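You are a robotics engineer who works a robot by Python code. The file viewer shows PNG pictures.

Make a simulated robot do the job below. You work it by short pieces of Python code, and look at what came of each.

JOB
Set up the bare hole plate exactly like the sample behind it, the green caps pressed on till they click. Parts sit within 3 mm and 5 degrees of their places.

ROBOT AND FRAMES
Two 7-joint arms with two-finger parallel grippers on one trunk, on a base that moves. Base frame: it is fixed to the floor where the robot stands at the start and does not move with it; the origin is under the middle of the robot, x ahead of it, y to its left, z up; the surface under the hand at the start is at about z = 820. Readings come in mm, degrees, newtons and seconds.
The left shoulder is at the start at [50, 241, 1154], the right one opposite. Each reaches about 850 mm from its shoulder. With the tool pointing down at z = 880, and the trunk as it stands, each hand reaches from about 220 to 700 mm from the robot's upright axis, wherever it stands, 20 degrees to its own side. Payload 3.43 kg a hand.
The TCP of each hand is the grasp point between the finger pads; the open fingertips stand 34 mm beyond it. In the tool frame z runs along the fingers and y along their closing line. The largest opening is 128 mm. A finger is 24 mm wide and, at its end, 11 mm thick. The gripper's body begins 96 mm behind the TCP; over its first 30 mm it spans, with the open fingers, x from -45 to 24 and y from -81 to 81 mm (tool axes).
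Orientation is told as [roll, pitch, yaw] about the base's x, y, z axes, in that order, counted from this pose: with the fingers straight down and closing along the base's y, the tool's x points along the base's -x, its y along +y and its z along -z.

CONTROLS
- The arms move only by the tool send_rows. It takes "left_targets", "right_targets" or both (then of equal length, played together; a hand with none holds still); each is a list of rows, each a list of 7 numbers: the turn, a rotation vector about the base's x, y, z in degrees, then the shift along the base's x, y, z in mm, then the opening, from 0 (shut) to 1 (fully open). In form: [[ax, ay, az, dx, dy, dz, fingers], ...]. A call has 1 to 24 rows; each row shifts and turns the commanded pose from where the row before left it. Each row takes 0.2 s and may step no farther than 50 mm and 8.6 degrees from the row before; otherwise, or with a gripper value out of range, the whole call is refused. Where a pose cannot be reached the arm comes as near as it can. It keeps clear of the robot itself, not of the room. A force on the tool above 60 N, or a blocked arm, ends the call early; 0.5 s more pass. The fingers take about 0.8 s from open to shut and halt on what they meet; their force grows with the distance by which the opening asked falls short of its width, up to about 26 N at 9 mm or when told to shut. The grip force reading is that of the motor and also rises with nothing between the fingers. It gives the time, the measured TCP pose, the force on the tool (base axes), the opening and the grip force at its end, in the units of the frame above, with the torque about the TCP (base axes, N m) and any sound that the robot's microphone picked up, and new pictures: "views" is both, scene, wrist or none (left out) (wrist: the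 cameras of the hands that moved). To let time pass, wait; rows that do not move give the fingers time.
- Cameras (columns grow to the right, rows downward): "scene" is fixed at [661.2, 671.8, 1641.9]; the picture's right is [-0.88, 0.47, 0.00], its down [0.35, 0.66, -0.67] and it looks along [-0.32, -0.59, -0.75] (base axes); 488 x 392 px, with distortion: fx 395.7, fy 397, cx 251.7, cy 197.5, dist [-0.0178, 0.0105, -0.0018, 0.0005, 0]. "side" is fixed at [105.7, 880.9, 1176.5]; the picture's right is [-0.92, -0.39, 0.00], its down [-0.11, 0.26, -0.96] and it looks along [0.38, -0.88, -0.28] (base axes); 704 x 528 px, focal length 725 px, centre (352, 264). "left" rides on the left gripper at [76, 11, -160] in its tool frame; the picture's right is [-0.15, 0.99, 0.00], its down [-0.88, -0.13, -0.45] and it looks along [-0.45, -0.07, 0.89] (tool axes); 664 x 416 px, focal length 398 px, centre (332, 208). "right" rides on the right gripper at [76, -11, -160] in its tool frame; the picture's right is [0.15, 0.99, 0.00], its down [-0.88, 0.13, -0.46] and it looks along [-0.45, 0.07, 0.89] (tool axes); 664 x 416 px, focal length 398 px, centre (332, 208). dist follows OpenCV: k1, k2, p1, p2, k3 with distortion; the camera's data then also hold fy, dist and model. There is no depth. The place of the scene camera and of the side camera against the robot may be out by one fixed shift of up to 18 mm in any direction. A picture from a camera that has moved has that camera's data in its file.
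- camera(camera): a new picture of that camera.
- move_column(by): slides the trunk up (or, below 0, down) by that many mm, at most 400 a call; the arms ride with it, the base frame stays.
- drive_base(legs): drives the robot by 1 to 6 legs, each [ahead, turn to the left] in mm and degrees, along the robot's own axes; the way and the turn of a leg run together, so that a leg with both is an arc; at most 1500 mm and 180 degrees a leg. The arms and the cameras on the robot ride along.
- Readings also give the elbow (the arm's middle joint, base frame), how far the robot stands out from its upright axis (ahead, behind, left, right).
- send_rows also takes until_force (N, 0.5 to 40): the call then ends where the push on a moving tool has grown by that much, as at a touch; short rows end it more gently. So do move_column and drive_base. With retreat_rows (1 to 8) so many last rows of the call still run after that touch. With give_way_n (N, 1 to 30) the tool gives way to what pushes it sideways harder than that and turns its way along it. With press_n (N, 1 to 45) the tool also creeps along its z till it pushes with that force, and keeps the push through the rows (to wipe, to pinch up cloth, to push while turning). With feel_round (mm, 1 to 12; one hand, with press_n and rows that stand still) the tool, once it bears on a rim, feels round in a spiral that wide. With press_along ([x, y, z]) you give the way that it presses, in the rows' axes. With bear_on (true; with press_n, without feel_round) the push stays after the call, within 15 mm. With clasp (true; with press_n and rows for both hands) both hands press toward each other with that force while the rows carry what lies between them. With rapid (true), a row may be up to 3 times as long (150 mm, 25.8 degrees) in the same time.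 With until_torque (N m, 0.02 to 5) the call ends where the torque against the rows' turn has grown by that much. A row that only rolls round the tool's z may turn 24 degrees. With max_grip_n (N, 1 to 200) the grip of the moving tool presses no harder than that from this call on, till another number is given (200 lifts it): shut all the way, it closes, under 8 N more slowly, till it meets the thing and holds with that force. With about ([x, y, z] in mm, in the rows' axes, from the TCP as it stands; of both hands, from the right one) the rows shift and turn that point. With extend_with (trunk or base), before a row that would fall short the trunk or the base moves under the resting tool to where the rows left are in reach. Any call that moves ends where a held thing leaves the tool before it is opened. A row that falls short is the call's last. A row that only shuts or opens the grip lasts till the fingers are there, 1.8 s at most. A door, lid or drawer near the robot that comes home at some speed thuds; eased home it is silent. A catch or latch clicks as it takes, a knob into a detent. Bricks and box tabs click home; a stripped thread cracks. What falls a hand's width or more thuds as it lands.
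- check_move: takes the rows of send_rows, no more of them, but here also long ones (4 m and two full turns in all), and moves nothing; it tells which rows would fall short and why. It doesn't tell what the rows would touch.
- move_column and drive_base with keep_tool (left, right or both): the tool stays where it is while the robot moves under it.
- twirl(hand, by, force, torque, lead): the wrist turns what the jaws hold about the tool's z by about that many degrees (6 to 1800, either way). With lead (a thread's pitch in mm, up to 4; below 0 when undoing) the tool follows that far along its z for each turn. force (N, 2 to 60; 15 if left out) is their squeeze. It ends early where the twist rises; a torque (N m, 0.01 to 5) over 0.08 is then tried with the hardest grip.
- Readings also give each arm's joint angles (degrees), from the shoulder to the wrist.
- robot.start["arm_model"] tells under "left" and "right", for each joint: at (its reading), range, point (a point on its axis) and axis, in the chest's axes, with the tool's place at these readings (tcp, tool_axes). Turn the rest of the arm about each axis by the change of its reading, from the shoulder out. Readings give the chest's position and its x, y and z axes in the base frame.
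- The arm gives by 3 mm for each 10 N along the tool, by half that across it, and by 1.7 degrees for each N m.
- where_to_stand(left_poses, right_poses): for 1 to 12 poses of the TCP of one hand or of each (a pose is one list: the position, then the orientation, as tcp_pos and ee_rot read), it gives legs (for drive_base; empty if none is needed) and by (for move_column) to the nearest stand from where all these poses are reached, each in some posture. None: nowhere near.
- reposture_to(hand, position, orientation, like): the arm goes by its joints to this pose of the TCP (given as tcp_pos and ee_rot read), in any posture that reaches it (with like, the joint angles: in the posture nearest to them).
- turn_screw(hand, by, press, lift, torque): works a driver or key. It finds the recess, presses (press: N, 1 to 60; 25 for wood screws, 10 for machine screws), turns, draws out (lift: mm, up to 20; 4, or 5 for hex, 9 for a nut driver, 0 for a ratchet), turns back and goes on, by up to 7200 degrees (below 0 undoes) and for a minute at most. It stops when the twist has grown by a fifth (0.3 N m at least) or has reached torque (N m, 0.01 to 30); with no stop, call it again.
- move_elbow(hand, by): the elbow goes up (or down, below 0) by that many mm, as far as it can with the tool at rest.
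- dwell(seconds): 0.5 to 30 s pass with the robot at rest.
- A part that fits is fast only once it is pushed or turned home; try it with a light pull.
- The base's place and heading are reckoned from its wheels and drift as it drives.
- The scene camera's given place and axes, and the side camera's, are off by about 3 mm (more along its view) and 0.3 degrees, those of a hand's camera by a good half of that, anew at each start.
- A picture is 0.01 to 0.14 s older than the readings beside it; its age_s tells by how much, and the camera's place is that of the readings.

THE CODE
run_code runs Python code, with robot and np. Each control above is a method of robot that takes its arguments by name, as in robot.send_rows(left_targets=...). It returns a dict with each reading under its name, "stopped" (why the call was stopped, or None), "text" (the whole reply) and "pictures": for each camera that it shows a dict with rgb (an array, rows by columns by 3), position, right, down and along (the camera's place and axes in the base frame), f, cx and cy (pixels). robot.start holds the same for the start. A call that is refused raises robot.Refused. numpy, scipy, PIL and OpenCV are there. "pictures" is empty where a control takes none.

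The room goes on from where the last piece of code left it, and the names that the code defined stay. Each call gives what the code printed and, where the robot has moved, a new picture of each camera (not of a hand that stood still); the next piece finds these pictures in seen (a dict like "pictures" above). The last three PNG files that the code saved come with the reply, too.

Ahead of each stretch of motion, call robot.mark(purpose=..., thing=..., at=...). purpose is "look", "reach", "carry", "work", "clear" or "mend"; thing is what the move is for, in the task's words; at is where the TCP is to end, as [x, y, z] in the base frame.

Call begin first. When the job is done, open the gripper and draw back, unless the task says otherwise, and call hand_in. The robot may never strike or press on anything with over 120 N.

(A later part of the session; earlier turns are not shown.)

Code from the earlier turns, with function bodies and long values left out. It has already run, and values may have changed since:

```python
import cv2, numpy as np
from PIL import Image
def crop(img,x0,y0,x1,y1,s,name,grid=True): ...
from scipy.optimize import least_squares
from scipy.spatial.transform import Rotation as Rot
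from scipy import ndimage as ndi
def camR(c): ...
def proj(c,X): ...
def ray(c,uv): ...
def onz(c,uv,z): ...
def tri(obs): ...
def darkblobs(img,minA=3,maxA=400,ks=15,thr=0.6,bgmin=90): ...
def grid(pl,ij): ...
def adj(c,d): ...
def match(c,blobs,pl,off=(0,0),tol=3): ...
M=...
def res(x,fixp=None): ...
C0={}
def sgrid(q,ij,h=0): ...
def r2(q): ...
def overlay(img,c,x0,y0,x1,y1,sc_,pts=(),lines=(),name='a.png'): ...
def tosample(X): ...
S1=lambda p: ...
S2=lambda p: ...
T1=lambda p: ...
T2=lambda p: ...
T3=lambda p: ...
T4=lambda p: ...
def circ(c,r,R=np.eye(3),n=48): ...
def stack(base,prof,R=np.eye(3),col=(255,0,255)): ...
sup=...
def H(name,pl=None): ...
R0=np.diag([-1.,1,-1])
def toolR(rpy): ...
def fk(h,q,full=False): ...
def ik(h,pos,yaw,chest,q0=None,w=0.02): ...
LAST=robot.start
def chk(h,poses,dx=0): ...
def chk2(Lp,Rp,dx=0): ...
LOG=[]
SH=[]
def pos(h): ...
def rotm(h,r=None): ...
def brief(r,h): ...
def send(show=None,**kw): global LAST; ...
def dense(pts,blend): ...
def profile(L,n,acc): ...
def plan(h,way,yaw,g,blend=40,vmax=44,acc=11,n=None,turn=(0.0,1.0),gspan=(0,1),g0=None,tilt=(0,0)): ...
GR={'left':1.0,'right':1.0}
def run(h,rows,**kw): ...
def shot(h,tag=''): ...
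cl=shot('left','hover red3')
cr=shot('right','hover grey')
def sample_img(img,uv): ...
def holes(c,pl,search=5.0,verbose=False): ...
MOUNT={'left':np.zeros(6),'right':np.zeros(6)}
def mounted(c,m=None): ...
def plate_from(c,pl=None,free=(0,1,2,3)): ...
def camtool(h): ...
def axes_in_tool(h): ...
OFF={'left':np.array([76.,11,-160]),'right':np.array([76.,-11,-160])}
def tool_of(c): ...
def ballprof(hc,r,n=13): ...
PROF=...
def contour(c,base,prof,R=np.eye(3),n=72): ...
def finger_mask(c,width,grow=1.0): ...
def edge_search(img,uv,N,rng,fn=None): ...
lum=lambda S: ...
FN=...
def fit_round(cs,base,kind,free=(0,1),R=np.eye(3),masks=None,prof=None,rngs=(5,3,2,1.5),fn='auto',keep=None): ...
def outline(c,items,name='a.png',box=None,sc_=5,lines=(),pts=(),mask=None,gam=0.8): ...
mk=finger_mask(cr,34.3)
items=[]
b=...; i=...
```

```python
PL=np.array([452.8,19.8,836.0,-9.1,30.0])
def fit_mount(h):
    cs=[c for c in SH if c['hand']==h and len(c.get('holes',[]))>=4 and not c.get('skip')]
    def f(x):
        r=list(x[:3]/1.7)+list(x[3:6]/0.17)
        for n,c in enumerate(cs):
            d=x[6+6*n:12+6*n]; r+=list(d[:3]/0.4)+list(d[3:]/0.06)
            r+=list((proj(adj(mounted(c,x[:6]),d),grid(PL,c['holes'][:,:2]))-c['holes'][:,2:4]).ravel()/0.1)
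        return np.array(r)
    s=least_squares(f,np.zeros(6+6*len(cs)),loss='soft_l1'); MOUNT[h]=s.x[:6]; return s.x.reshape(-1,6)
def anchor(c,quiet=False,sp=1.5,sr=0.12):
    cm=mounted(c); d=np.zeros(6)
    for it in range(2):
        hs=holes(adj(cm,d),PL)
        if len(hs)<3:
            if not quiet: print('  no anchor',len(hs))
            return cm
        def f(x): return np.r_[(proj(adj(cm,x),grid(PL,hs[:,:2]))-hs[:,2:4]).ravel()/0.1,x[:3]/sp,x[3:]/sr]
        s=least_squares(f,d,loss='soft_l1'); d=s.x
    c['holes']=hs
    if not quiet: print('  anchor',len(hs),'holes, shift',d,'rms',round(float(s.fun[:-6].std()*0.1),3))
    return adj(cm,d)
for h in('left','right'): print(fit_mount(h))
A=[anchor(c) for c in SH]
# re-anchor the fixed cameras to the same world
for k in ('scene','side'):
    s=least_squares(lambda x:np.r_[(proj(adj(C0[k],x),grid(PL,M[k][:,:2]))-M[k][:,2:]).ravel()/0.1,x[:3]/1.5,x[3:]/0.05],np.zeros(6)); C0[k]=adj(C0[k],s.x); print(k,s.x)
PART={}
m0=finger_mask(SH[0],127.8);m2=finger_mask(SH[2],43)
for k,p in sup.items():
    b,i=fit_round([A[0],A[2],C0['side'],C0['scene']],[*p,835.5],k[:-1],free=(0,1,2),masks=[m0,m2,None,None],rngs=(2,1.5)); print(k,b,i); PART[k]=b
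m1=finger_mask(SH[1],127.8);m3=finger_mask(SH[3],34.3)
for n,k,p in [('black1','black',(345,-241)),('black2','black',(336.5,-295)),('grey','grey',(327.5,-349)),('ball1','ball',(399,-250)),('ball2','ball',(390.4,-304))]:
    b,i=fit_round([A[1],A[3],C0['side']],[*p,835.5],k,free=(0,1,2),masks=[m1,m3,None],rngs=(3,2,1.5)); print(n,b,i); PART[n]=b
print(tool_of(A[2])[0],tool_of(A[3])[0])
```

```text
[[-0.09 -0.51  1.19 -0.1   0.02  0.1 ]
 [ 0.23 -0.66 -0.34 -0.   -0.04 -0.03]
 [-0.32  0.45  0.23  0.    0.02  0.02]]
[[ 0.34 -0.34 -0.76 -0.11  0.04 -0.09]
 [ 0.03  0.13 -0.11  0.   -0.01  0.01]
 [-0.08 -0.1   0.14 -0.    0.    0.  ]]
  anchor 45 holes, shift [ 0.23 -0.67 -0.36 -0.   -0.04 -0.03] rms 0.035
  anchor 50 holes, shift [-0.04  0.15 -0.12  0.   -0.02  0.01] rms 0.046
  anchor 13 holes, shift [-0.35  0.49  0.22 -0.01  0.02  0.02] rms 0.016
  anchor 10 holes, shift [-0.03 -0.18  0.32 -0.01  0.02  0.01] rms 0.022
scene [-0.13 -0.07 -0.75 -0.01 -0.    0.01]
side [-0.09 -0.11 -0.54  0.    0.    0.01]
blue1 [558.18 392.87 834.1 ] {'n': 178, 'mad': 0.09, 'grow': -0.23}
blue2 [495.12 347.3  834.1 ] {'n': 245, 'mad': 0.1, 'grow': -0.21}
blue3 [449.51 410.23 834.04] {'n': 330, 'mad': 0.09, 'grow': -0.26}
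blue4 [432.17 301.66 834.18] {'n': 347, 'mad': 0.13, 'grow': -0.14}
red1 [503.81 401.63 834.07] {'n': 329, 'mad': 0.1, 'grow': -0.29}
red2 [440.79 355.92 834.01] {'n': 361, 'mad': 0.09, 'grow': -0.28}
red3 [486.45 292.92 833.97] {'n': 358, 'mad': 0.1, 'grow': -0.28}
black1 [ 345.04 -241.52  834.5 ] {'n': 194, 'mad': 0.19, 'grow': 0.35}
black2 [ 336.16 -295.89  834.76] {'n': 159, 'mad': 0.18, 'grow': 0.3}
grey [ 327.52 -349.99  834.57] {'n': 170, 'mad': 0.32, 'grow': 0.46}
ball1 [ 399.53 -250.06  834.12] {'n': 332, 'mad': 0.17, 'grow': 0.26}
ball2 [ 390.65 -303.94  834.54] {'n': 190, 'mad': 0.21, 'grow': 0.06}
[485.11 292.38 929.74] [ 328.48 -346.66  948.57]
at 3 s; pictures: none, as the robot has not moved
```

```python
def tool_of(c):
    if 'Rtrue' in c: return c['T'],c['Rtrue']
    Rt=camR(c).T@axes_in_tool(c['hand']); return c['position']-Rt@OFF[c['hand']],Rt
def cam(c,quiet=False,**kw):
    a=anchor(c,quiet,**kw); un=mounted(a,-MOUNT[c['hand']])
    a['T'],a['Rtrue']=tool_of(un); return a
def rpy(Rt): return Rot.from_matrix(Rt@R0).as_euler('xyz',degrees=True)
EST={}
def see(h,tag=''):
    c=shot(h,tag); a=cam(c); EST[h]=(a['T'].copy(),Rot.from_matrix(a['Rtrue']@R0))
    a['mask']=finger_mask(a,LAST[h+'_gripper_width']); print('  tool',a['T'],rpy(a['Rtrue'])); return a
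def pos(h): return EST[h][0].copy() if h in EST else np.array(LAST[h+'_tcp_pos'],float)
def rotm(h,r=None): return EST[h][1] if h in EST else Rot.from_euler('xyz',LAST[h+'_ee_rot'],degrees=True)
def send(**kw):
    global LAST
    kw.setdefault('views','none')
    r=robot.send_rows(**kw); LAST=r; LOG.append((kw,{k:v for k,v in r.items() if k!='pictures'}))
    for h in ('left','right'):
        if h+'_targets' in kw:
            brief(r,h); rows=np.array(kw[h+'_targets']); GR[h]=rows[-1,6]
            if h in EST:
                if r['stopped'] or 'press_n' in kw: del EST[h]
                else:
                    p,R=EST[h]
                    for w in rows: R=Rot.from_rotvec(np.radians(w[:3]))*R
                    EST[h]=(p+rows[:,3:6].sum(0),R)
    return r
def brief(r,h):
    print(h,'t',r['time_s'],'pos',r[h+'_tcp_pos'],'rot',r[h+'_ee_rot'],'F',r[h+'_contact_force'],'M',r[h+'_moment'],'w',r[h+'_gripper_width'],'gf',r[h+'_grip_force'],'stopped:',r['stopped'])
    known=('left_','right_','time_s','trunk travel','robot x','stands out','chest ','left joints','right joints')
    ex=[l for l in r['text'].split('\n') if l and not l.startswith(known)]
    if ex: print('   ',' | '.join(ex)[:700])
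a=see('left'); see('right')
SH.pop();SH.pop()
tgt=[*PART['red3'][:2],834.1+34+9]
robot.mark(purpose='reach',thing='red support',at=tgt)
rows=plan('left',[tgt],10,0.34,acc=8); print(np.array(rows))
run('left',rows)
a=see('left','down red3'); b,i=fit_round(a,PART['red3'],'red',masks=[a['mask']]); print(b,i,'in tool',(b-a['T'])@a['Rtrue'])
outline(a,[(b,'red')],'a.png',mask=a['mask'],sc_=7)
```

```text
anchor 13 holes, shift [-0.35  0.49  0.23 -0.    0.02  0.02] rms 0.015
  tool [484.75 292.38 930.91] [-0.    0.17  9.93]
  anchor 10 holes, shift [-0.02 -0.19  0.32 -0.01  0.02  0.01] rms 0.022
  tool [ 328.82 -347.14  947.91] [ 0.08  0.17 -8.72]
[[  0.01  -0.03   0.01   0.18   0.06  -5.6    0.34]
 [  0.01  -0.04   0.01   0.43   0.14 -13.59   0.34]
 [  0.01  -0.04   0.02   0.49   0.15 -15.43   0.34]
 [  0.01  -0.04   0.01   0.43   0.14 -13.59   0.34]
 [  0.01  -0.03   0.01   0.18   0.06  -5.6    0.34]]
left t 4.0 pos [487.8, 293.0, 875.7] rot [0.0, 0.2, 9.8] F [0.1, -0.3, -0.1] M [0.01, 0.02, -0.01] w 43.0 gf 0.0 stopped: None
  anchor 8 holes, shift [-0.29  0.33  0.24  0.01  0.02  0.06] rms 0.016
  tool [487.84 293.29 876.33] [0.   0.23 9.93]
[486.47 292.92 833.97] {'n': 154, 'mad': 0.07, 'grow': -0.29} in tool [ 1.24 -0.13 42.37]
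at 4 s; pictures: scene, left, side, a.png
```

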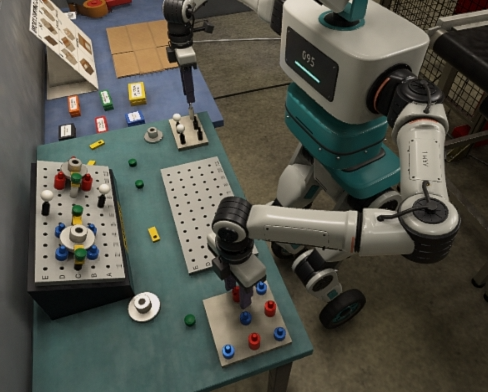

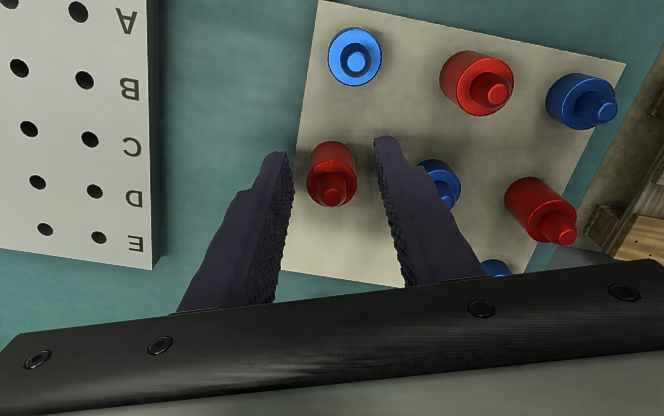

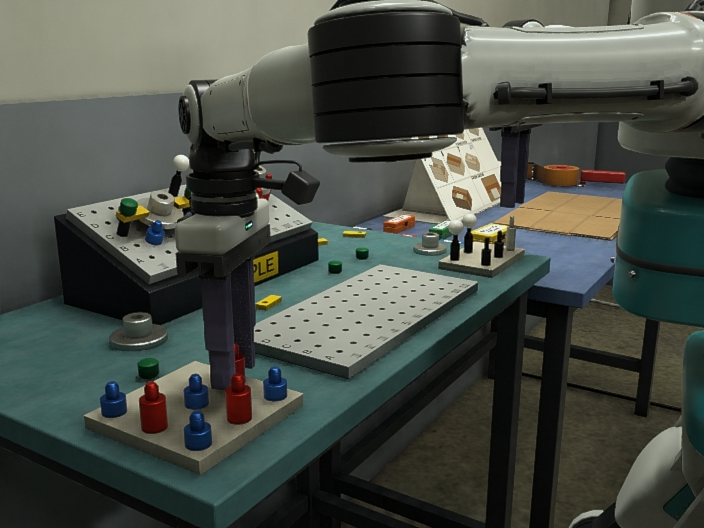

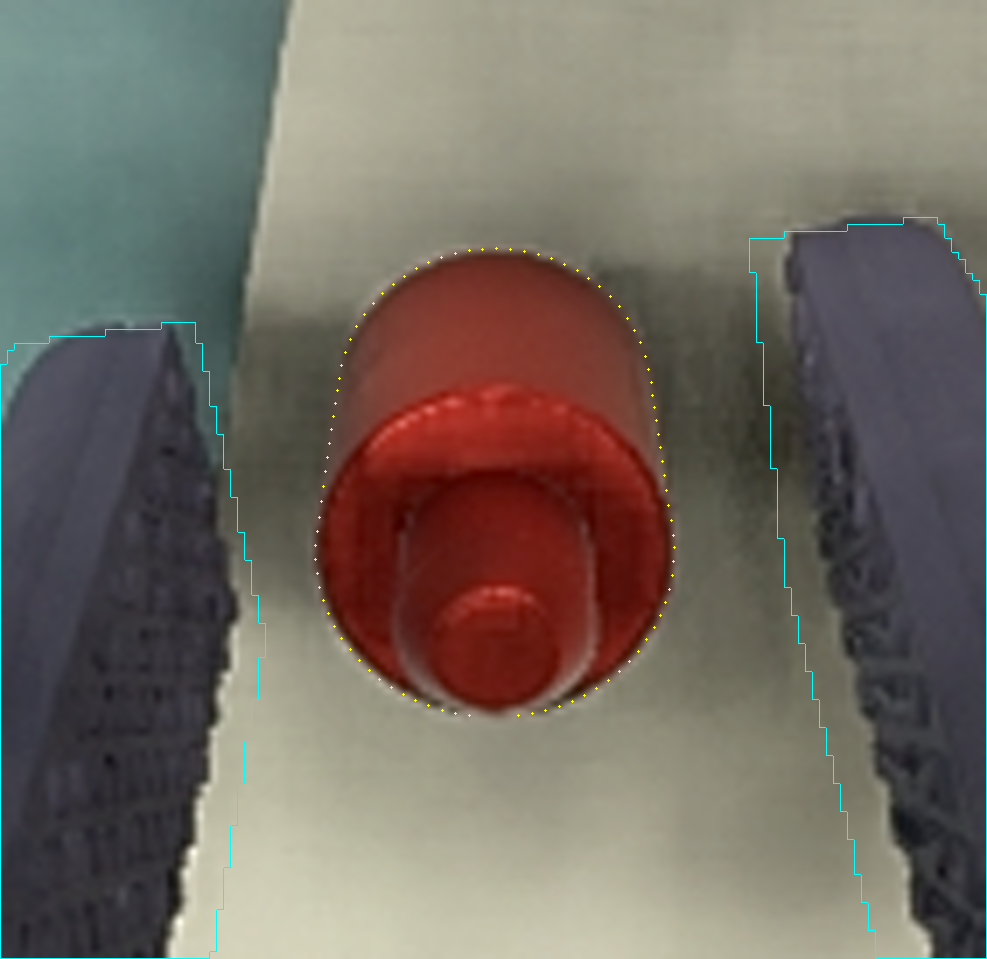

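```python
HELD={}
def grip(h,g=0.0,**kw):
    return run(h,[[0,0,0,0,0,0,g]],**kw)
def inhand(a,kind,guess,**kw):
    """fit the held part; guess = its base in the tool frame; the tool z of it is kept"""
    T,Rt=a['T'],a['Rtrue']; c=dict(a)
    # camera in an upright frame that rides with the tool
    U=Rt@R0
    c['position']=(a['position']-T)@U; c['right'],c['down'],c['along']=camR(a)@U
    b,i=fit_round(c,R0@guess,kind,masks=[a['mask']],**kw)
    return R0@b,T+U@b,i,U
HELD['left']=(b-a['T'])@a['Rtrue']
robot.mark(purpose='reach',thing='red support',at=list(pos('left')))
grip('left')
a=see('left','grip red3'); t,w,i,U=inhand(a,'red',HELD['left']); print('in tool',t,'world',w,i)
outline(a,[(w,'red',U)],'a.png',mask=a['mask'],sc_=7)
```

```text
left t 5.0 pos [485.9, 292.8, 875.0] rot [-0.1, -0.3, 9.8] F [-0.7, -0.9, -0.1] M [-0.04, 0.02, 0.03] w 22.9 gf 26.0 stopped: None
  anchor 8 holes, shift [ 0.46 -0.31  0.48 -0.01  0.01  0.2 ] rms 0.016
  tool [487.03 293.38 876.57] [ 0.05 -0.37  9.86]
in tool [ 1.06  0.5  42.37] world [486.17 293.78 834.19] {'n': 76, 'mad': 0.12, 'grow': -0.15}
at 5 s; pictures: scene, left, side, a.png
```

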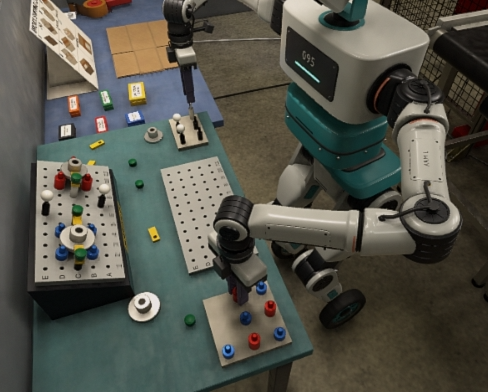

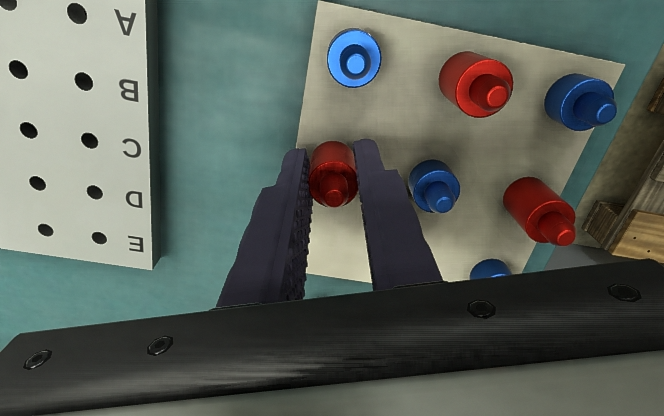

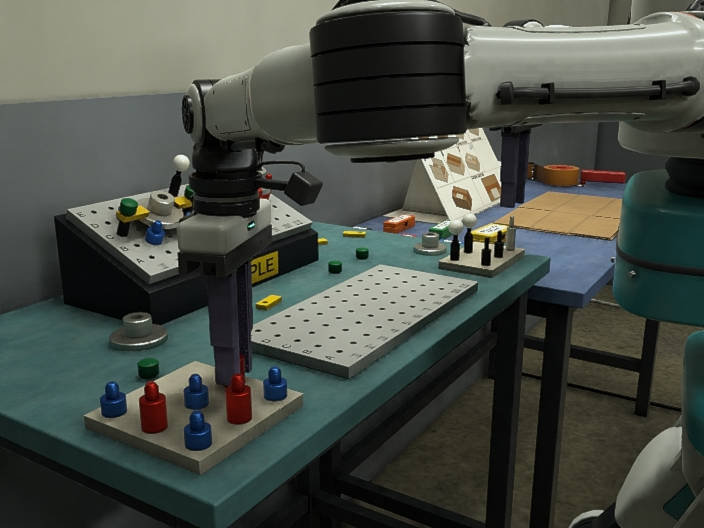

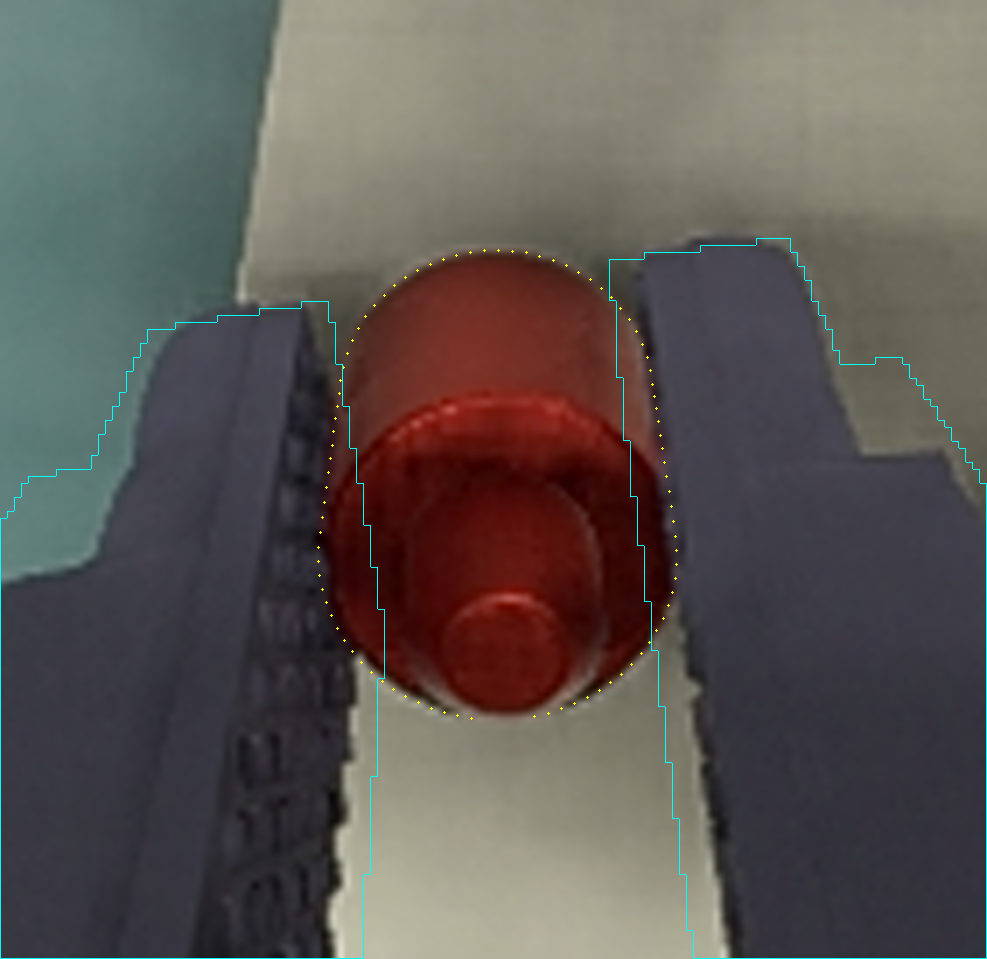

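```python
HELD['left']=t
def tcp_for(h,basept,yaw):
    return np.array(basept)-toolR([0,0,yaw])@HELD[h]
def carry(h,dest,yaw,lift,hover,thing,out=26,down=14,**kw):
    p=pos(h); e=tcp_for(h,dest,yaw); zt=max(p[2]+lift,e[2]+hover+down)
    robot.mark(purpose='carry',thing=thing,at=list(np.round(e,1)))
    up=zt-p[2]; dn=zt-e[2]-hover
    rows=plan(h,[[p[0],p[1],zt],[e[0],e[1],zt],e+[0,0,hover]],yaw,GR[h],blend=[(up-out,70),(70,dn)],turn=(0.2,0.9),**kw)
    return rows
rows=carry('left',H('C11'),10,55,22,'red support'); print(np.array(rows))
run('left',rows)
a=see('left','hover C11'); t,w,i,U=inhand(a,'red',HELD['left']); print('in tool',t,'world',w,i,'hole',H('C11'))
outline(a,[(w,'red',U)],'a.png',sc_=7,pts=[H('C11')])
s=shot('side'); s={**C0['side'],'rgb':s['rgb']}
outline(s,[(w,'red',U)],'b.png',sc_=9,pts=[H('C11')])
```

```text
[[ -0.     0.     0.     0.     0.     7.7    0.  ]
 [ -0.     0.     0.    -0.    -0.02  18.7    0.  ]
 [ -0.     0.     0.    -2.37 -17.6   21.46   0.  ]
 [ -0.01   0.02   0.01  -5.33 -39.57   6.89   0.  ]
 [ -0.01   0.03   0.01  -5.45 -40.47   0.26   0.  ]
 [ -0.01   0.04   0.01  -5.45 -40.47   0.     0.  ]
 [ -0.01   0.04   0.01  -5.45 -40.47   0.     0.  ]
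 [ -0.01   0.04   0.02  -5.45 -40.47   0.     0.  ]
 [ -0.01   0.04   0.02  -5.45 -40.47   0.     0.  ]
 [ -0.01   0.04   0.02  -5.45 -40.47   0.     0.  ]
 [ -0.01   0.04   0.01  -5.45 -40.47   0.     0.  ]
 [ -0.01   0.03   0.01  -5.42 -40.27  -1.65   0.  ]
 [ -0.01   0.03   0.01  -3.78 -28.07  -8.3    0.  ]
 [ -0.     0.01   0.    -1.62 -12.01 -13.67   0.  ]
 [ -0.     0.     0.    -0.16  -1.18  -7.57   0.  ]]
left t 8.5 pos [430.6, -129.3, 899.3] rot [-0.1, 0.3, 10.0] F [0.8, -0.6, -0.3] M [-0.03, 0.03, 0.0] w 22.9 gf 26.5 stopped: None
  anchor 25 holes, shift [-0.39 -0.62  0.07  0.01 -0.    0.11] rms 0.043
  tool [ 431.12 -128.84  900.26] [-0.14  0.26  9.96]
in tool [ 0.99  0.45 42.37] world [ 429.9  -128.7   857.89] {'n': 79, 'mad': 0.2, 'grow': -0.27} hole [ 429.08 -128.31  836.  ]
at 8 s; pictures: scene, left, side, a.png, b.png
```

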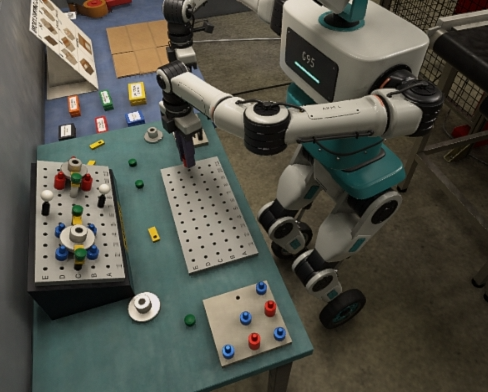

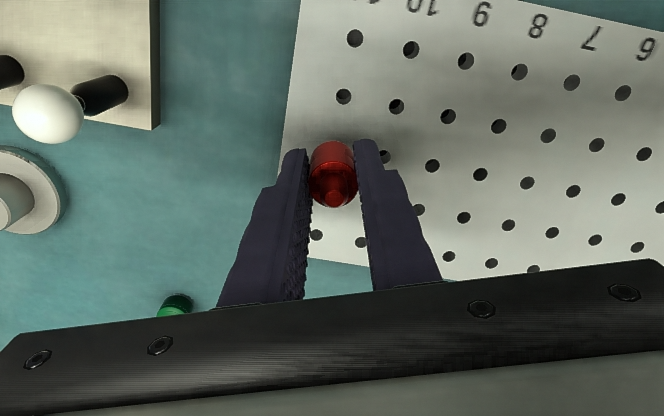

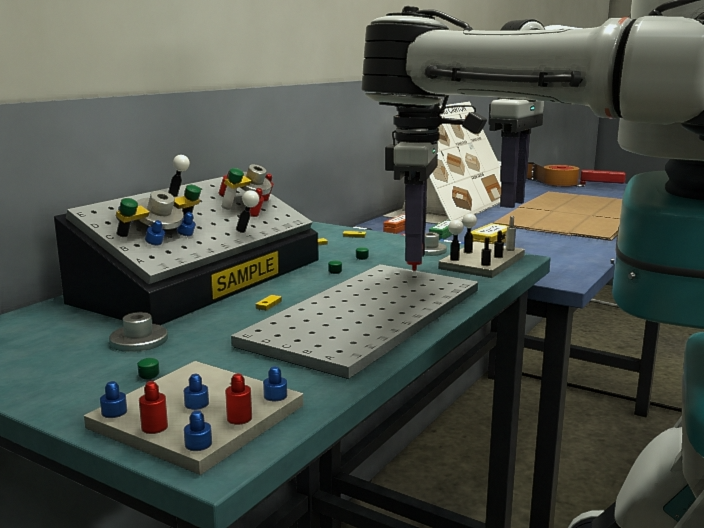

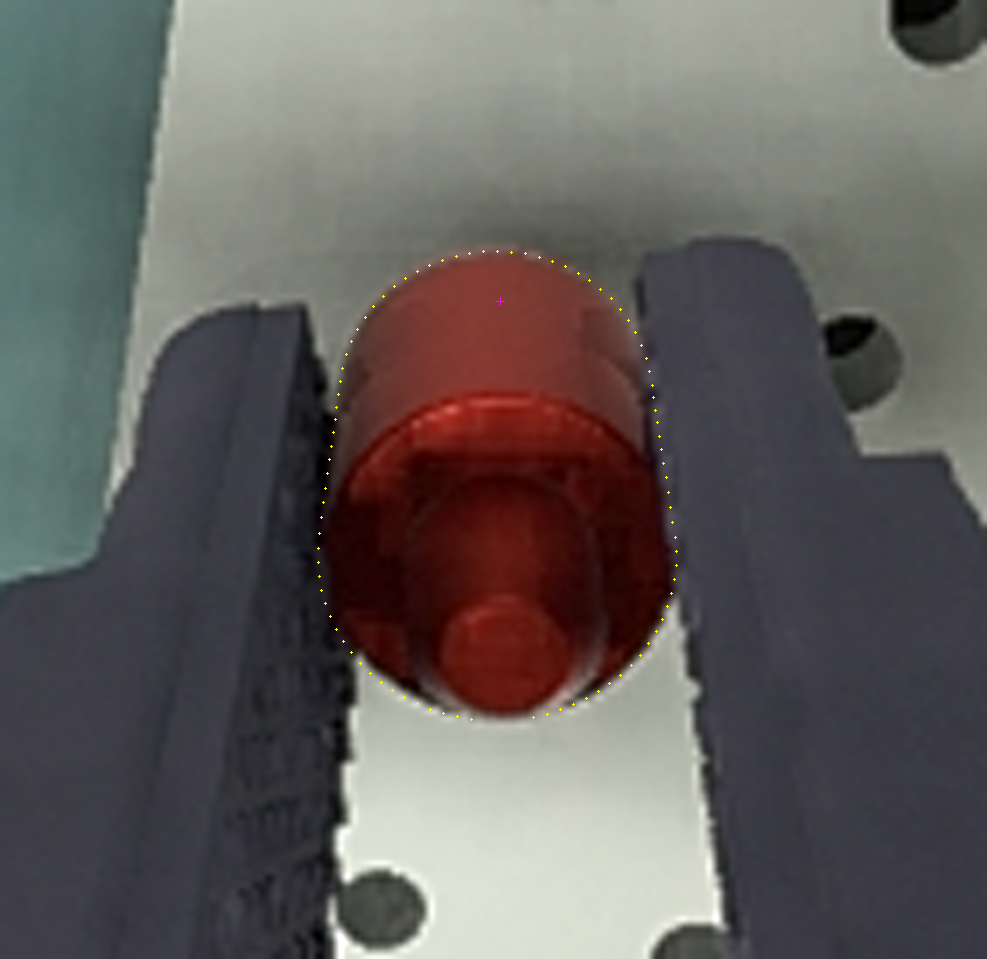

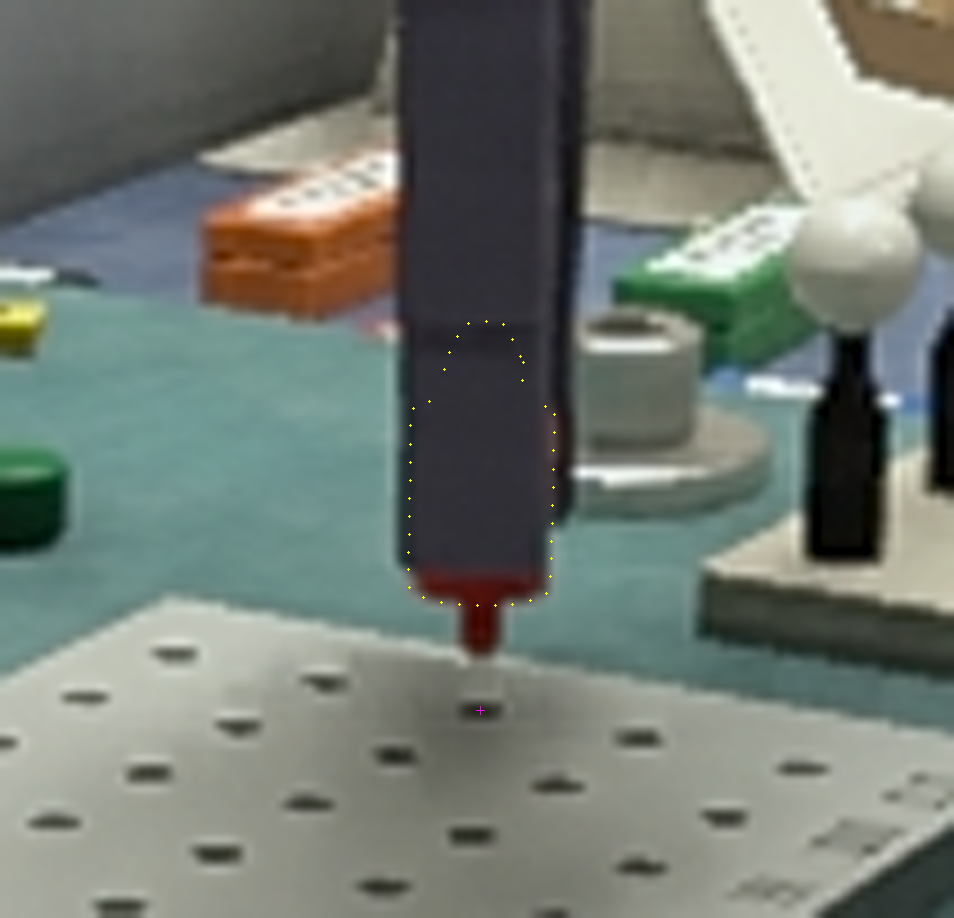

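```python
def seat(h,w,dest,force=7,over=2.5,step=4.5,dyaw=0,bias=(0,0)):
    d=np.array(dest)-w; d[:2]+=bias; tot=-d[2]+over; n=max(3,int(np.ceil(tot/step)))
    rows=[[0,0,0,0,0,-tot/n,GR[h]] for _ in range(n)]
    for k,f in ((0,0.7),(1,0.3)): rows[k][3]=d[0]*f; rows[k][4]=d[1]*f; rows[k][2]=dyaw*f
    print('  correct',d,'dyaw',round(dyaw,2))
    return run(h,np.round(rows,3).tolist(),until_force=force)
HELD['left']=t
r=seat('left',w,H('C11'))
a=see('left','seated C11'); t,w,i,U=inhand(a,'red',HELD['left']); print('in tool',t,'world',w,i,'hole',H('C11'))
s={**C0['side'],'rgb':shot('side')['rgb']}
outline(s,[(H('C11'),'red')],'b.png',sc_=9)
```

```text
correct [ -0.83   0.39 -21.89] dyaw 0
left t 10.0 pos [429.1, -128.5, 877.9] rot [-0.1, 0.2, 10.0] F [-0.2, 0.2, 3.0] M [0.07, -0.05, 0.0] w 22.9 gf 25.6 stopped: None
  anchor 19 holes, shift [ 0.68  0.55  1.05 -0.05  0.    0.12] rms 0.037
  tool [ 430.17 -128.69  878.67] [-0.16  0.16  9.94]
in tool [ 1.    0.49 42.37] world [ 429.   -128.52  836.3 ] {'n': 69, 'mad': 0.11, 'grow': -0.13} hole [ 429.08 -128.31  836.  ]
at 10 s; pictures: scene, left, side, b.png
```

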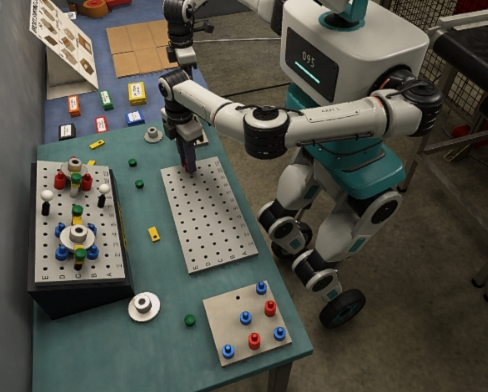

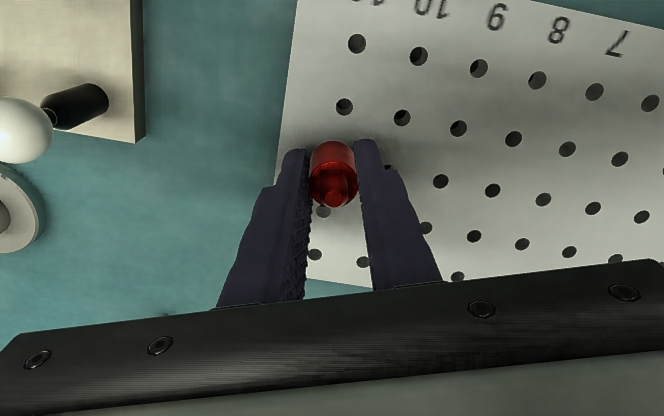

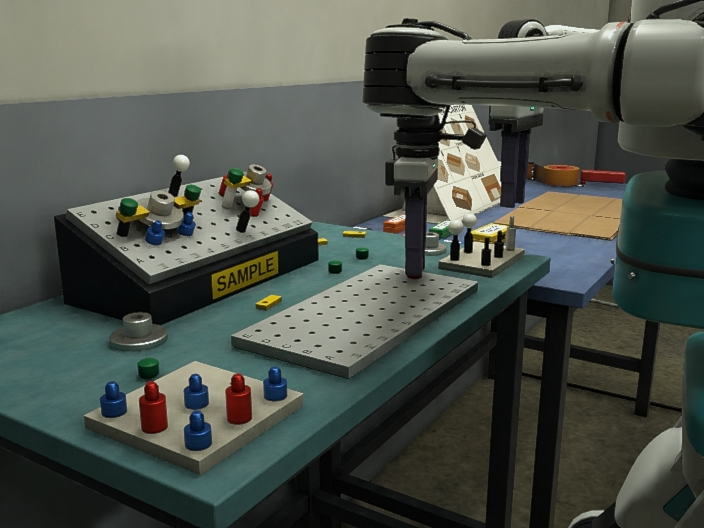

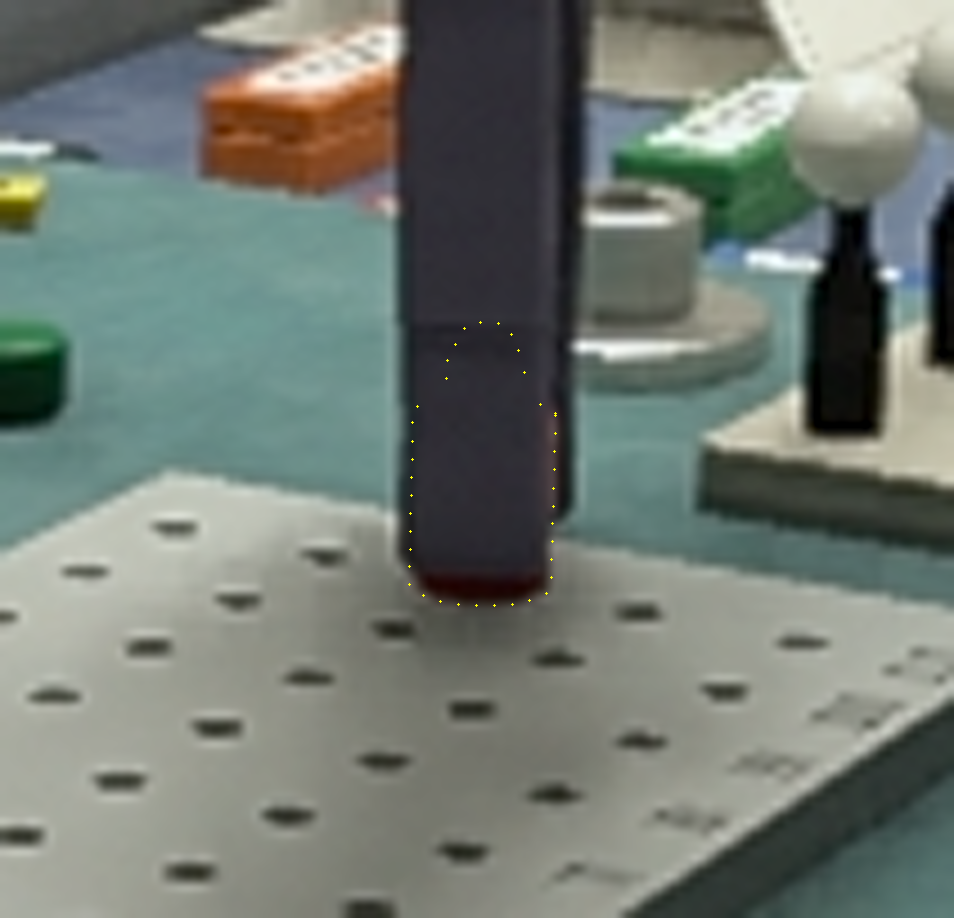

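```python
def release(h,g,thing):
    robot.mark(purpose='clear',thing=thing,at=list(np.round(pos(h),1)))
    return grip(h,g)
def goto_hover(h,tgt,yaw,g,zt,zh,thing,out=30,**kw):
    p=pos(h); robot.mark(purpose='reach',thing=thing,at=list(np.round(tgt,1)))
    way=[[p[0],p[1],zt],[tgt[0],tgt[1],zt]]; bl=[(max(zt-p[2]-out,1),70)]
    if zh<zt-0.5: way.append([tgt[0],tgt[1],zh]); bl.append((70,zt-zh))
    rows=plan(h,way,yaw,g,blend=bl,turn=kw.pop('turn',(0.2,0.95)),gspan=(0.25,0.8),**kw)
    r=run(h,rows); assert not r['stopped']; return r
YC={'left':0.5,'right':0.0}   # where the pads' middle lies in the camera-derived tool frame
def pick(h,name,kind,yaw,tip,img='a.png',maxoff=4,gkw={}):
    """look from the hover, go down, grip; tip = fingertip height over the part's base"""
    a=see(h,'hover '+name); b,i=fit_round(a,PART[name],kind,masks=[a['mask']]); print('  part',b,i)
    assert np.linalg.norm((b-PART[name])[:2])<maxoff and i['mad']<0.4
    tgt=b-toolR([0,0,yaw])@[0,YC[h],34+tip]
    r=run(h,plan(h,[tgt],yaw,GR[h],acc=8)); assert not r['stopped']
    a=see(h,'down '+name); b,i=fit_round(a,b,kind,masks=[a['mask']]); t=(b-a['T'])@a['Rtrue']; print('  in tool before',t,i)
    im=outline(a,[(b,kind)],img,sc_=5)
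    assert abs(t[0])<3.5 and abs(t[1]-YC[h])<2.5
    t[1]=YC[h]; HELD[h]=t; grip(h,**gkw)
def look_held(h,kind,dest,img='b.png',**kw):
    a=see(h,'held'); t,w,i,U=inhand(a,kind,HELD[h],**kw); print('  in tool',t,'world',w,i,'off',w-dest); HELD[h]=t
    if img: outline(a,[(w,kind,U)],img,sc_=5,pts=[dest])
    return a,w,i
release('left',0.34,'red support')
goto_hover('left',[*PART['red2'][:2],877],10,0.34,938,925,'red support')
pick('left','red2','red',10,8)
r=run('left',carry('left',H('D9'),10,66,20,'red support'))
a,w,i=look_held('left','red',H('D9'))
```

```text
left t 11.1 pos [429.1, -128.5, 877.9] rot [-0.1, 0.3, 10.0] F [-1.2, -0.4, 0.0] M [-0.02, 0.0, -0.01] w 44.0 gf 0.0 stopped: None
left t 14.7 pos [439.2, 356.4, 922.8] rot [0.0, 0.1, 10.2] F [-0.1, 0.5, 0.5] M [0.0, 0.0, 0.02] w 44.0 gf 0.0 stopped: None
  anchor 6 holes, shift [ 0.63 -0.07 -0.53  0.01 -0.    0.06] rms 0.031
  tool [440.54 356.59 923.21] [-0.11  0.07 10.34]
  part [440.83 355.97 834.01] {'n': 150, 'mad': 0.07, 'grow': -0.26}
left t 15.9 pos [438.2, 356.9, 874.3] rot [0.1, 0.2, 9.9] F [0.5, 0.4, 0.1] M [-0.03, 0.0, 0.0] w 44.0 gf 0.2 stopped: None
  no anchor 1
  tool [438.98 355.86 874.17] [0.05 0.17 9.81]
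  in tool before [-1.   -0.48 40.15] {'n': 146, 'mad': 0.07, 'grow': -0.42}
left t 17.1 pos [438.1, 356.4, 874.6] rot [0.3, -0.1, 10.0] F [-0.5, -0.1, 0.4] M [0.0, -0.02, 0.02] w 22.5 gf 26.1 stopped: None
left t 20.5 pos [469.4, -73.5, 897.0] rot [0.3, -0.1, 10.0] F [0.2, 0.6, -1.2] M [0.0, -0.02, -0.04] w 22.5 gf 26.4 stopped: None
  anchor 29 holes, shift [ 1.61  0.47  0.31  0.   -0.02  0.05] rms 0.036
  tool [470.72 -74.14 897.04] [ 0.28 -0.14  9.92]
  in tool [-0.94  0.53 40.15] world [471.62 -73.25 856.9 ] {'n': 71, 'mad': 0.23, 'grow': -0.66} off [ 3.44  0.56 20.9 ]
at 20 s; pictures: scene, left, side, a.png, b.png
```

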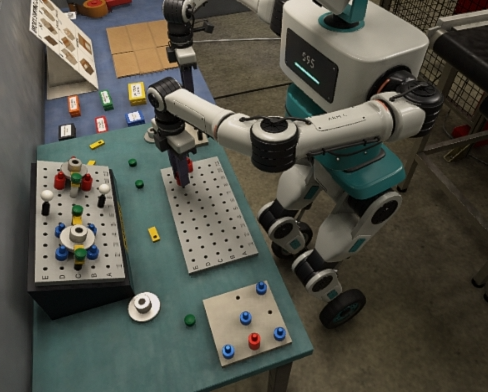

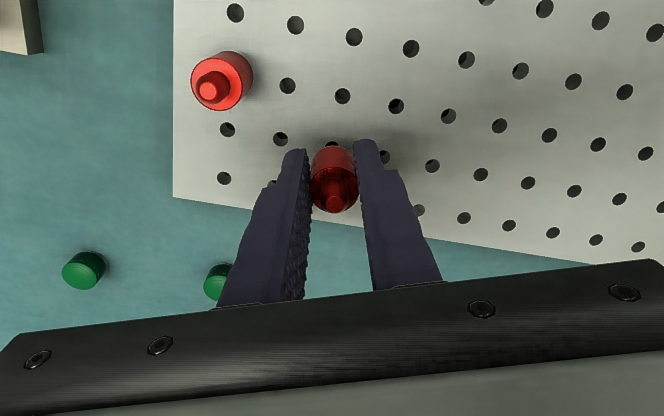

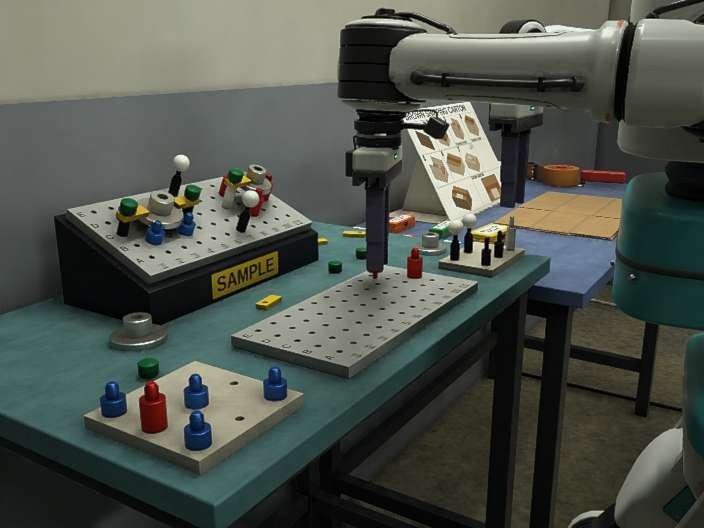

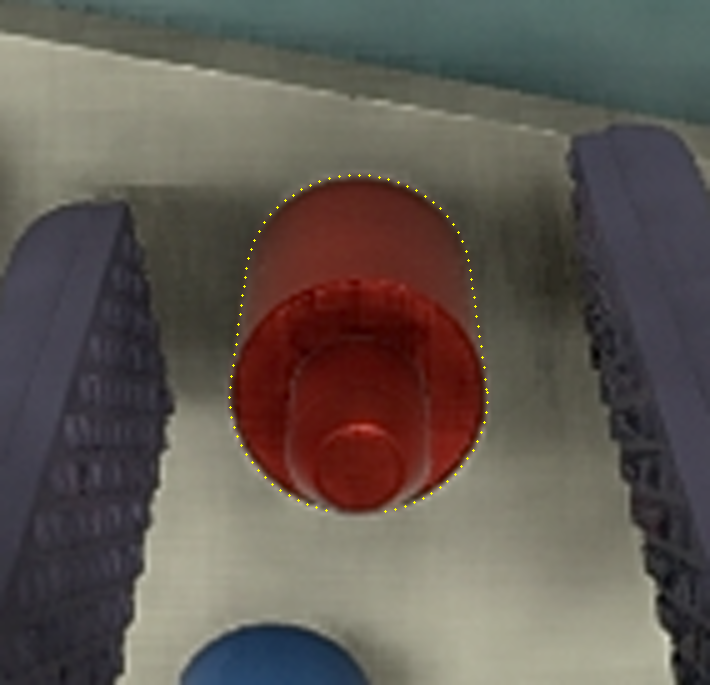

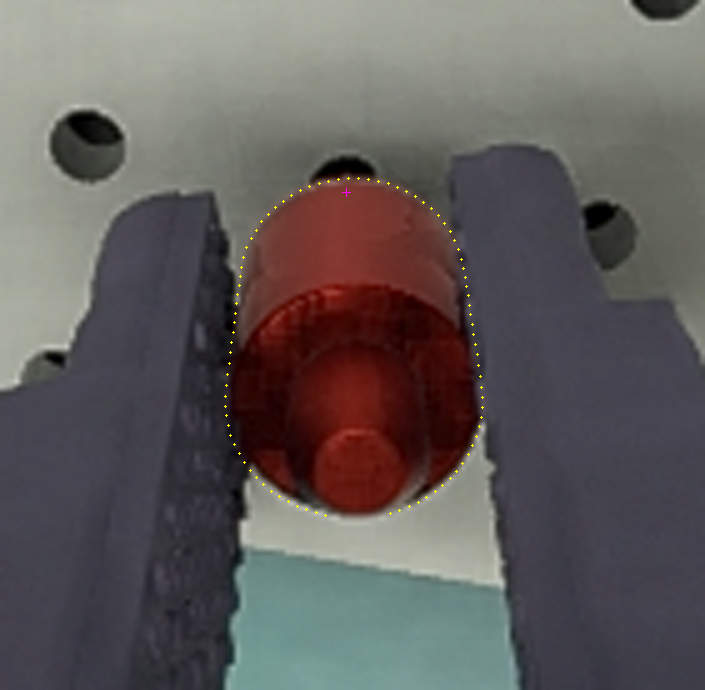

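```python
def fixed(k): return {**C0[k],'rgb':shot(k)['rgb']}
s=fixed('side')
pinprof=[[(-11,5),(-9,7),(0,7)],[(0,24),(30,24)]]
outline(s,[(w,pinprof)],'a.png',sc_=12,pts=[H('D9')],box=(350,245,425,300))
for z in (40.15,41.2):
    t,w2,i,U=inhand(a,'red',np.r_[HELD['left'][:2],z]); print(t,w2,i)
b,i=fit_round(a,H('C11'),'red',masks=[a['mask']]); print(b-H('C11'),i)
```

```text
[-0.94  0.53 40.15] [471.62 -73.25 856.9 ] {'n': 71, 'mad': 0.23, 'grow': -0.66}
[-1.39  0.47 41.2 ] [472.08 -73.23 855.85] {'n': 71, 'mad': 0.22, 'grow': -0.48}
[-0.16 -0.2   0.  ] {'n': 187, 'mad': 0.05, 'grow': -0.25}
at 20 s; pictures: a.png
```

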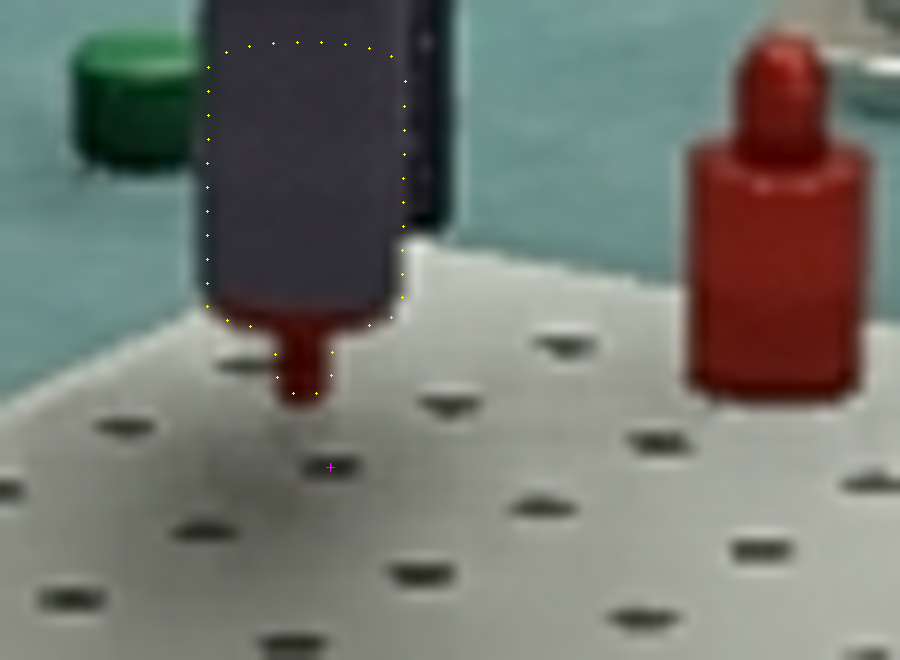

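```python
def hole_at(c,X0,dia_rng=(7,9.3),search=5):
    img=c['rgb']; Hh,W=img.shape[:2]; st=0.25
    g1=np.arange(-10,10.01,st); gx,gy=np.meshgrid(g1,g1); rr=np.hypot(gx,gy); X=np.array(X0,float)
    if (X-c['position'])@c['along']<50: return None
    for it in range(3):
        uv=proj(c,np.stack([X[0]+gx,X[1]+gy,0*gx+X[2]],-1).reshape(-1,3)).reshape(*gx.shape,2); q=uv[rr<7.5]
        if q.min()<1 or q[:,0].max()>W-1 or q[:,1].max()>Hh-1: return None
        g=sample_img(img,uv).mean(2); ring=g[(rr>5.5)&(rr<7.5)]; bg=np.percentile(ring,60)
        fg=np.percentile(g[rr<(9 if it==0 else 2.8)],8 if it==0 else 85)
        if bg<60 or fg>0.7*bg: return None
        w=np.clip(((bg-g)/(bg-fg)-0.25)/0.5,0,1)*(rr<(9.5 if it==0 else 6.0))
        if w.sum()<1: return None
        X[0]+=(w*gx).sum()/w.sum(); X[1]+=(w*gy).sum()/w.sum()
    dia=2*np.sqrt(w.sum()*st*st/np.pi); ev=np.sqrt(np.linalg.eigvalsh(np.cov(np.stack([gx.ravel(),gy.ravel()]),aweights=w.ravel())))
    if np.linalg.norm(X-X0)>search or ring.min()<0.68*bg or ev[1]/ev[0]>1.2 or not dia_rng[0]<dia<dia_rng[1]: return None
    return X
for k in PART: PART[k][2]=834.1
GONE={'red3','red2'}
def kind_of(n): return n.rstrip('0123456789')
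def anchor2(c,width,skip=(),sp=1.5,sr=0.15):
    cm=mounted(c); d=np.zeros(6); n=0
    for it in range(2):
        a=adj(cm,d); hs=holes(a,PL); X=list(grid(PL,hs[:,:2])) if len(hs) else []; UV=list(hs[:,2:4]); W=[0.1]*len(hs)
        if len(hs)<12:
            a['T'],a['Rtrue']=tool_of(mounted(a,-MOUNT[c['hand']])); mk=finger_mask(a,width)
            for nme,p in PART.items():
                if nme in skip or abs(p[2]-834.1)>0.01 or (p-a['position'])@a['along']<80: continue
                u,v=proj(a,p)[0]
                if not(15<u<649 and 10<v<300): continue
                if nme in GONE:
                    q=hole_at(a,p)
                    if q is not None: X.append(p);UV.append(proj(a,q)[0]);W.append(0.4)
                else:
                    try: q,i=fit_round(a,p,kind_of(nme),masks=[mk])
                    except Exception: continue
                    if i['n']>80 and i['mad']<0.25: X.append(p);UV.append(proj(a,q)[0]);W.append(0.3)
        if len(X)<2: print('  no anchor'); return cm
        X,UV,W=np.array(X),np.array(UV),np.array(W)[:,None]
        s=least_squares(lambda x:np.r_[((proj(adj(cm,x),X)-UV)/W).ravel(),x[:3]/sp,x[3:]/sr],d,loss='soft_l1'); d=s.x
    c['holes']=hs
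    print('  anchor',len(hs),'holes +',len(X)-len(hs),'tray, shift',d,'res',round(float(s.fun[:-6].std()),2))
    return adj(cm,d)
def cam(c,width):
    a=anchor2(c,width); a['T'],a['Rtrue']=tool_of(mounted(a,-MOUNT[c['hand']])); return a
def see(h,tag=''):
    c=shot(h,tag); a=cam(c,LAST[h+'_gripper_width']); EST[h]=(a['T'].copy(),Rot.from_matrix(a['Rtrue']@R0))
    a['mask']=finger_mask(a,LAST[h+'_gripper_width']); print('  tool',a['T'],rpy(a['Rtrue'])); return a
_pick=pick
def pick(h,name,*a,**k):
    _pick(h,name,*a,**k); GONE.add(name)
def seated(h,kind,dest,tol=1.2):
    a,w,i=look_held(h,kind,dest,img=None)
    ok=abs(w[2]-dest[2])<tol and np.linalg.norm((w-dest)[:2])<1.5
    print('  SEATED' if ok else '  NOT SEATED'); return ok
HELD['left']=t
seat('left',w2,H('D9'))
assert seated('left','red',H('D9'))
release('left',0.34,'red support')
goto_hover('left',[*PART['red1'][:2],877],10,0.34,936,925,'red support')
pick('left','red1','red',10,8)
r=run('left',carry('left',H('B9'),10,58,20,'red support'))
a,w,i=look_held('left','red',H('B9'))
outline(fixed('side'),[(w,pinprof)],'c.png',sc_=10,pts=[H('B9')])
```

```text
correct [ -3.89  -0.58 -19.85] dyaw 0
left t 21.7 pos [465.0, -75.6, 876.7] rot [0.4, -0.2, 9.9] F [0.7, 2.3, 5.1] M [0.07, -0.04, -0.01] w 22.5 gf 25.9 stopped: None
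  anchor 26 holes + 0 tray, shift [-0.16 -0.56  0.71  0.02 -0.07 -0.02] res 0.39
  tool [466.47 -75.14 877.21] [ 0.35 -0.27  9.97]
  in tool [-1.28  0.62 41.2 ] world [467.78 -74.03 836.02] {'n': 63, 'mad': 0.11, 'grow': -0.28} off [-0.41 -0.22  0.02]
  SEATED
left t 22.9 pos [465.0, -75.6, 876.6] rot [0.4, -0.1, 9.9] F [1.0, 0.1, 0.2] M [-0.02, 0.02, 0.02] w 43.6 gf 0.0 stopped: None
left t 26.6 pos [501.6, 399.9, 922.1] rot [0.0, -0.1, 9.7] F [0.0, -0.7, 0.1] M [0.04, 0.02, 0.0] w 43.6 gf 0.0 stopped: None
  anchor 0 holes + 7 tray, shift [-0.13 -1.41 -0.31 -0.06 -0.01  0.06] res 0.31
  tool [501.98 400.86 922.06] [-0.02 -0.12  9.85]
  part [503.78 401.58 834.1 ] {'n': 153, 'mad': 0.06, 'grow': -0.25}
left t 27.9 pos [505.0, 400.8, 875.8] rot [0.1, 0.0, 10.5] F [-0.5, 0.5, -0.5] M [0.02, 0.0, 0.01] w 43.6 gf 0.0 stopped: None
  anchor 0 holes + 5 tray, shift [ 1.    0.    0.87 -0.02 -0.04  0.11] res 0.26
  tool [504.29 401.21 876.64] [-0.05  0.03 10.38]
  in tool before [ 0.44  0.52 42.54] {'n': 140, 'mad': 0.09, 'grow': -0.37}
left t 28.9 pos [505.0, 400.8, 875.7] rot [0.1, 0.0, 10.5] F [-0.8, -0.3, 0.3] M [0.01, -0.01, 0.0] w 22.3 gf 26.2 stopped: None
left t 32.6 pos [408.3, -64.6, 896.9] rot [0.1, 0.2, 9.9] F [0.5, -0.2, -0.8] M [0.03, 0.0, 0.0] w 22.3 gf 25.8 stopped: None
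  anchor 23 holes + 0 tray, shift [ 1.3  -1.39  0.23 -0.03  0.06  0.04] res 0.49
  tool [409.56 -64.47 897.44] [0.02 0.14 9.91]
  in tool [ 0.27  0.54 42.54] world [409.09 -63.99 854.9 ] {'n': 72, 'mad': 0.1, 'grow': -0.5} off [ 0.15  0.33 18.9 ]
at 33 s; pictures: scene, left, side, a.png, b.png, c.png
```

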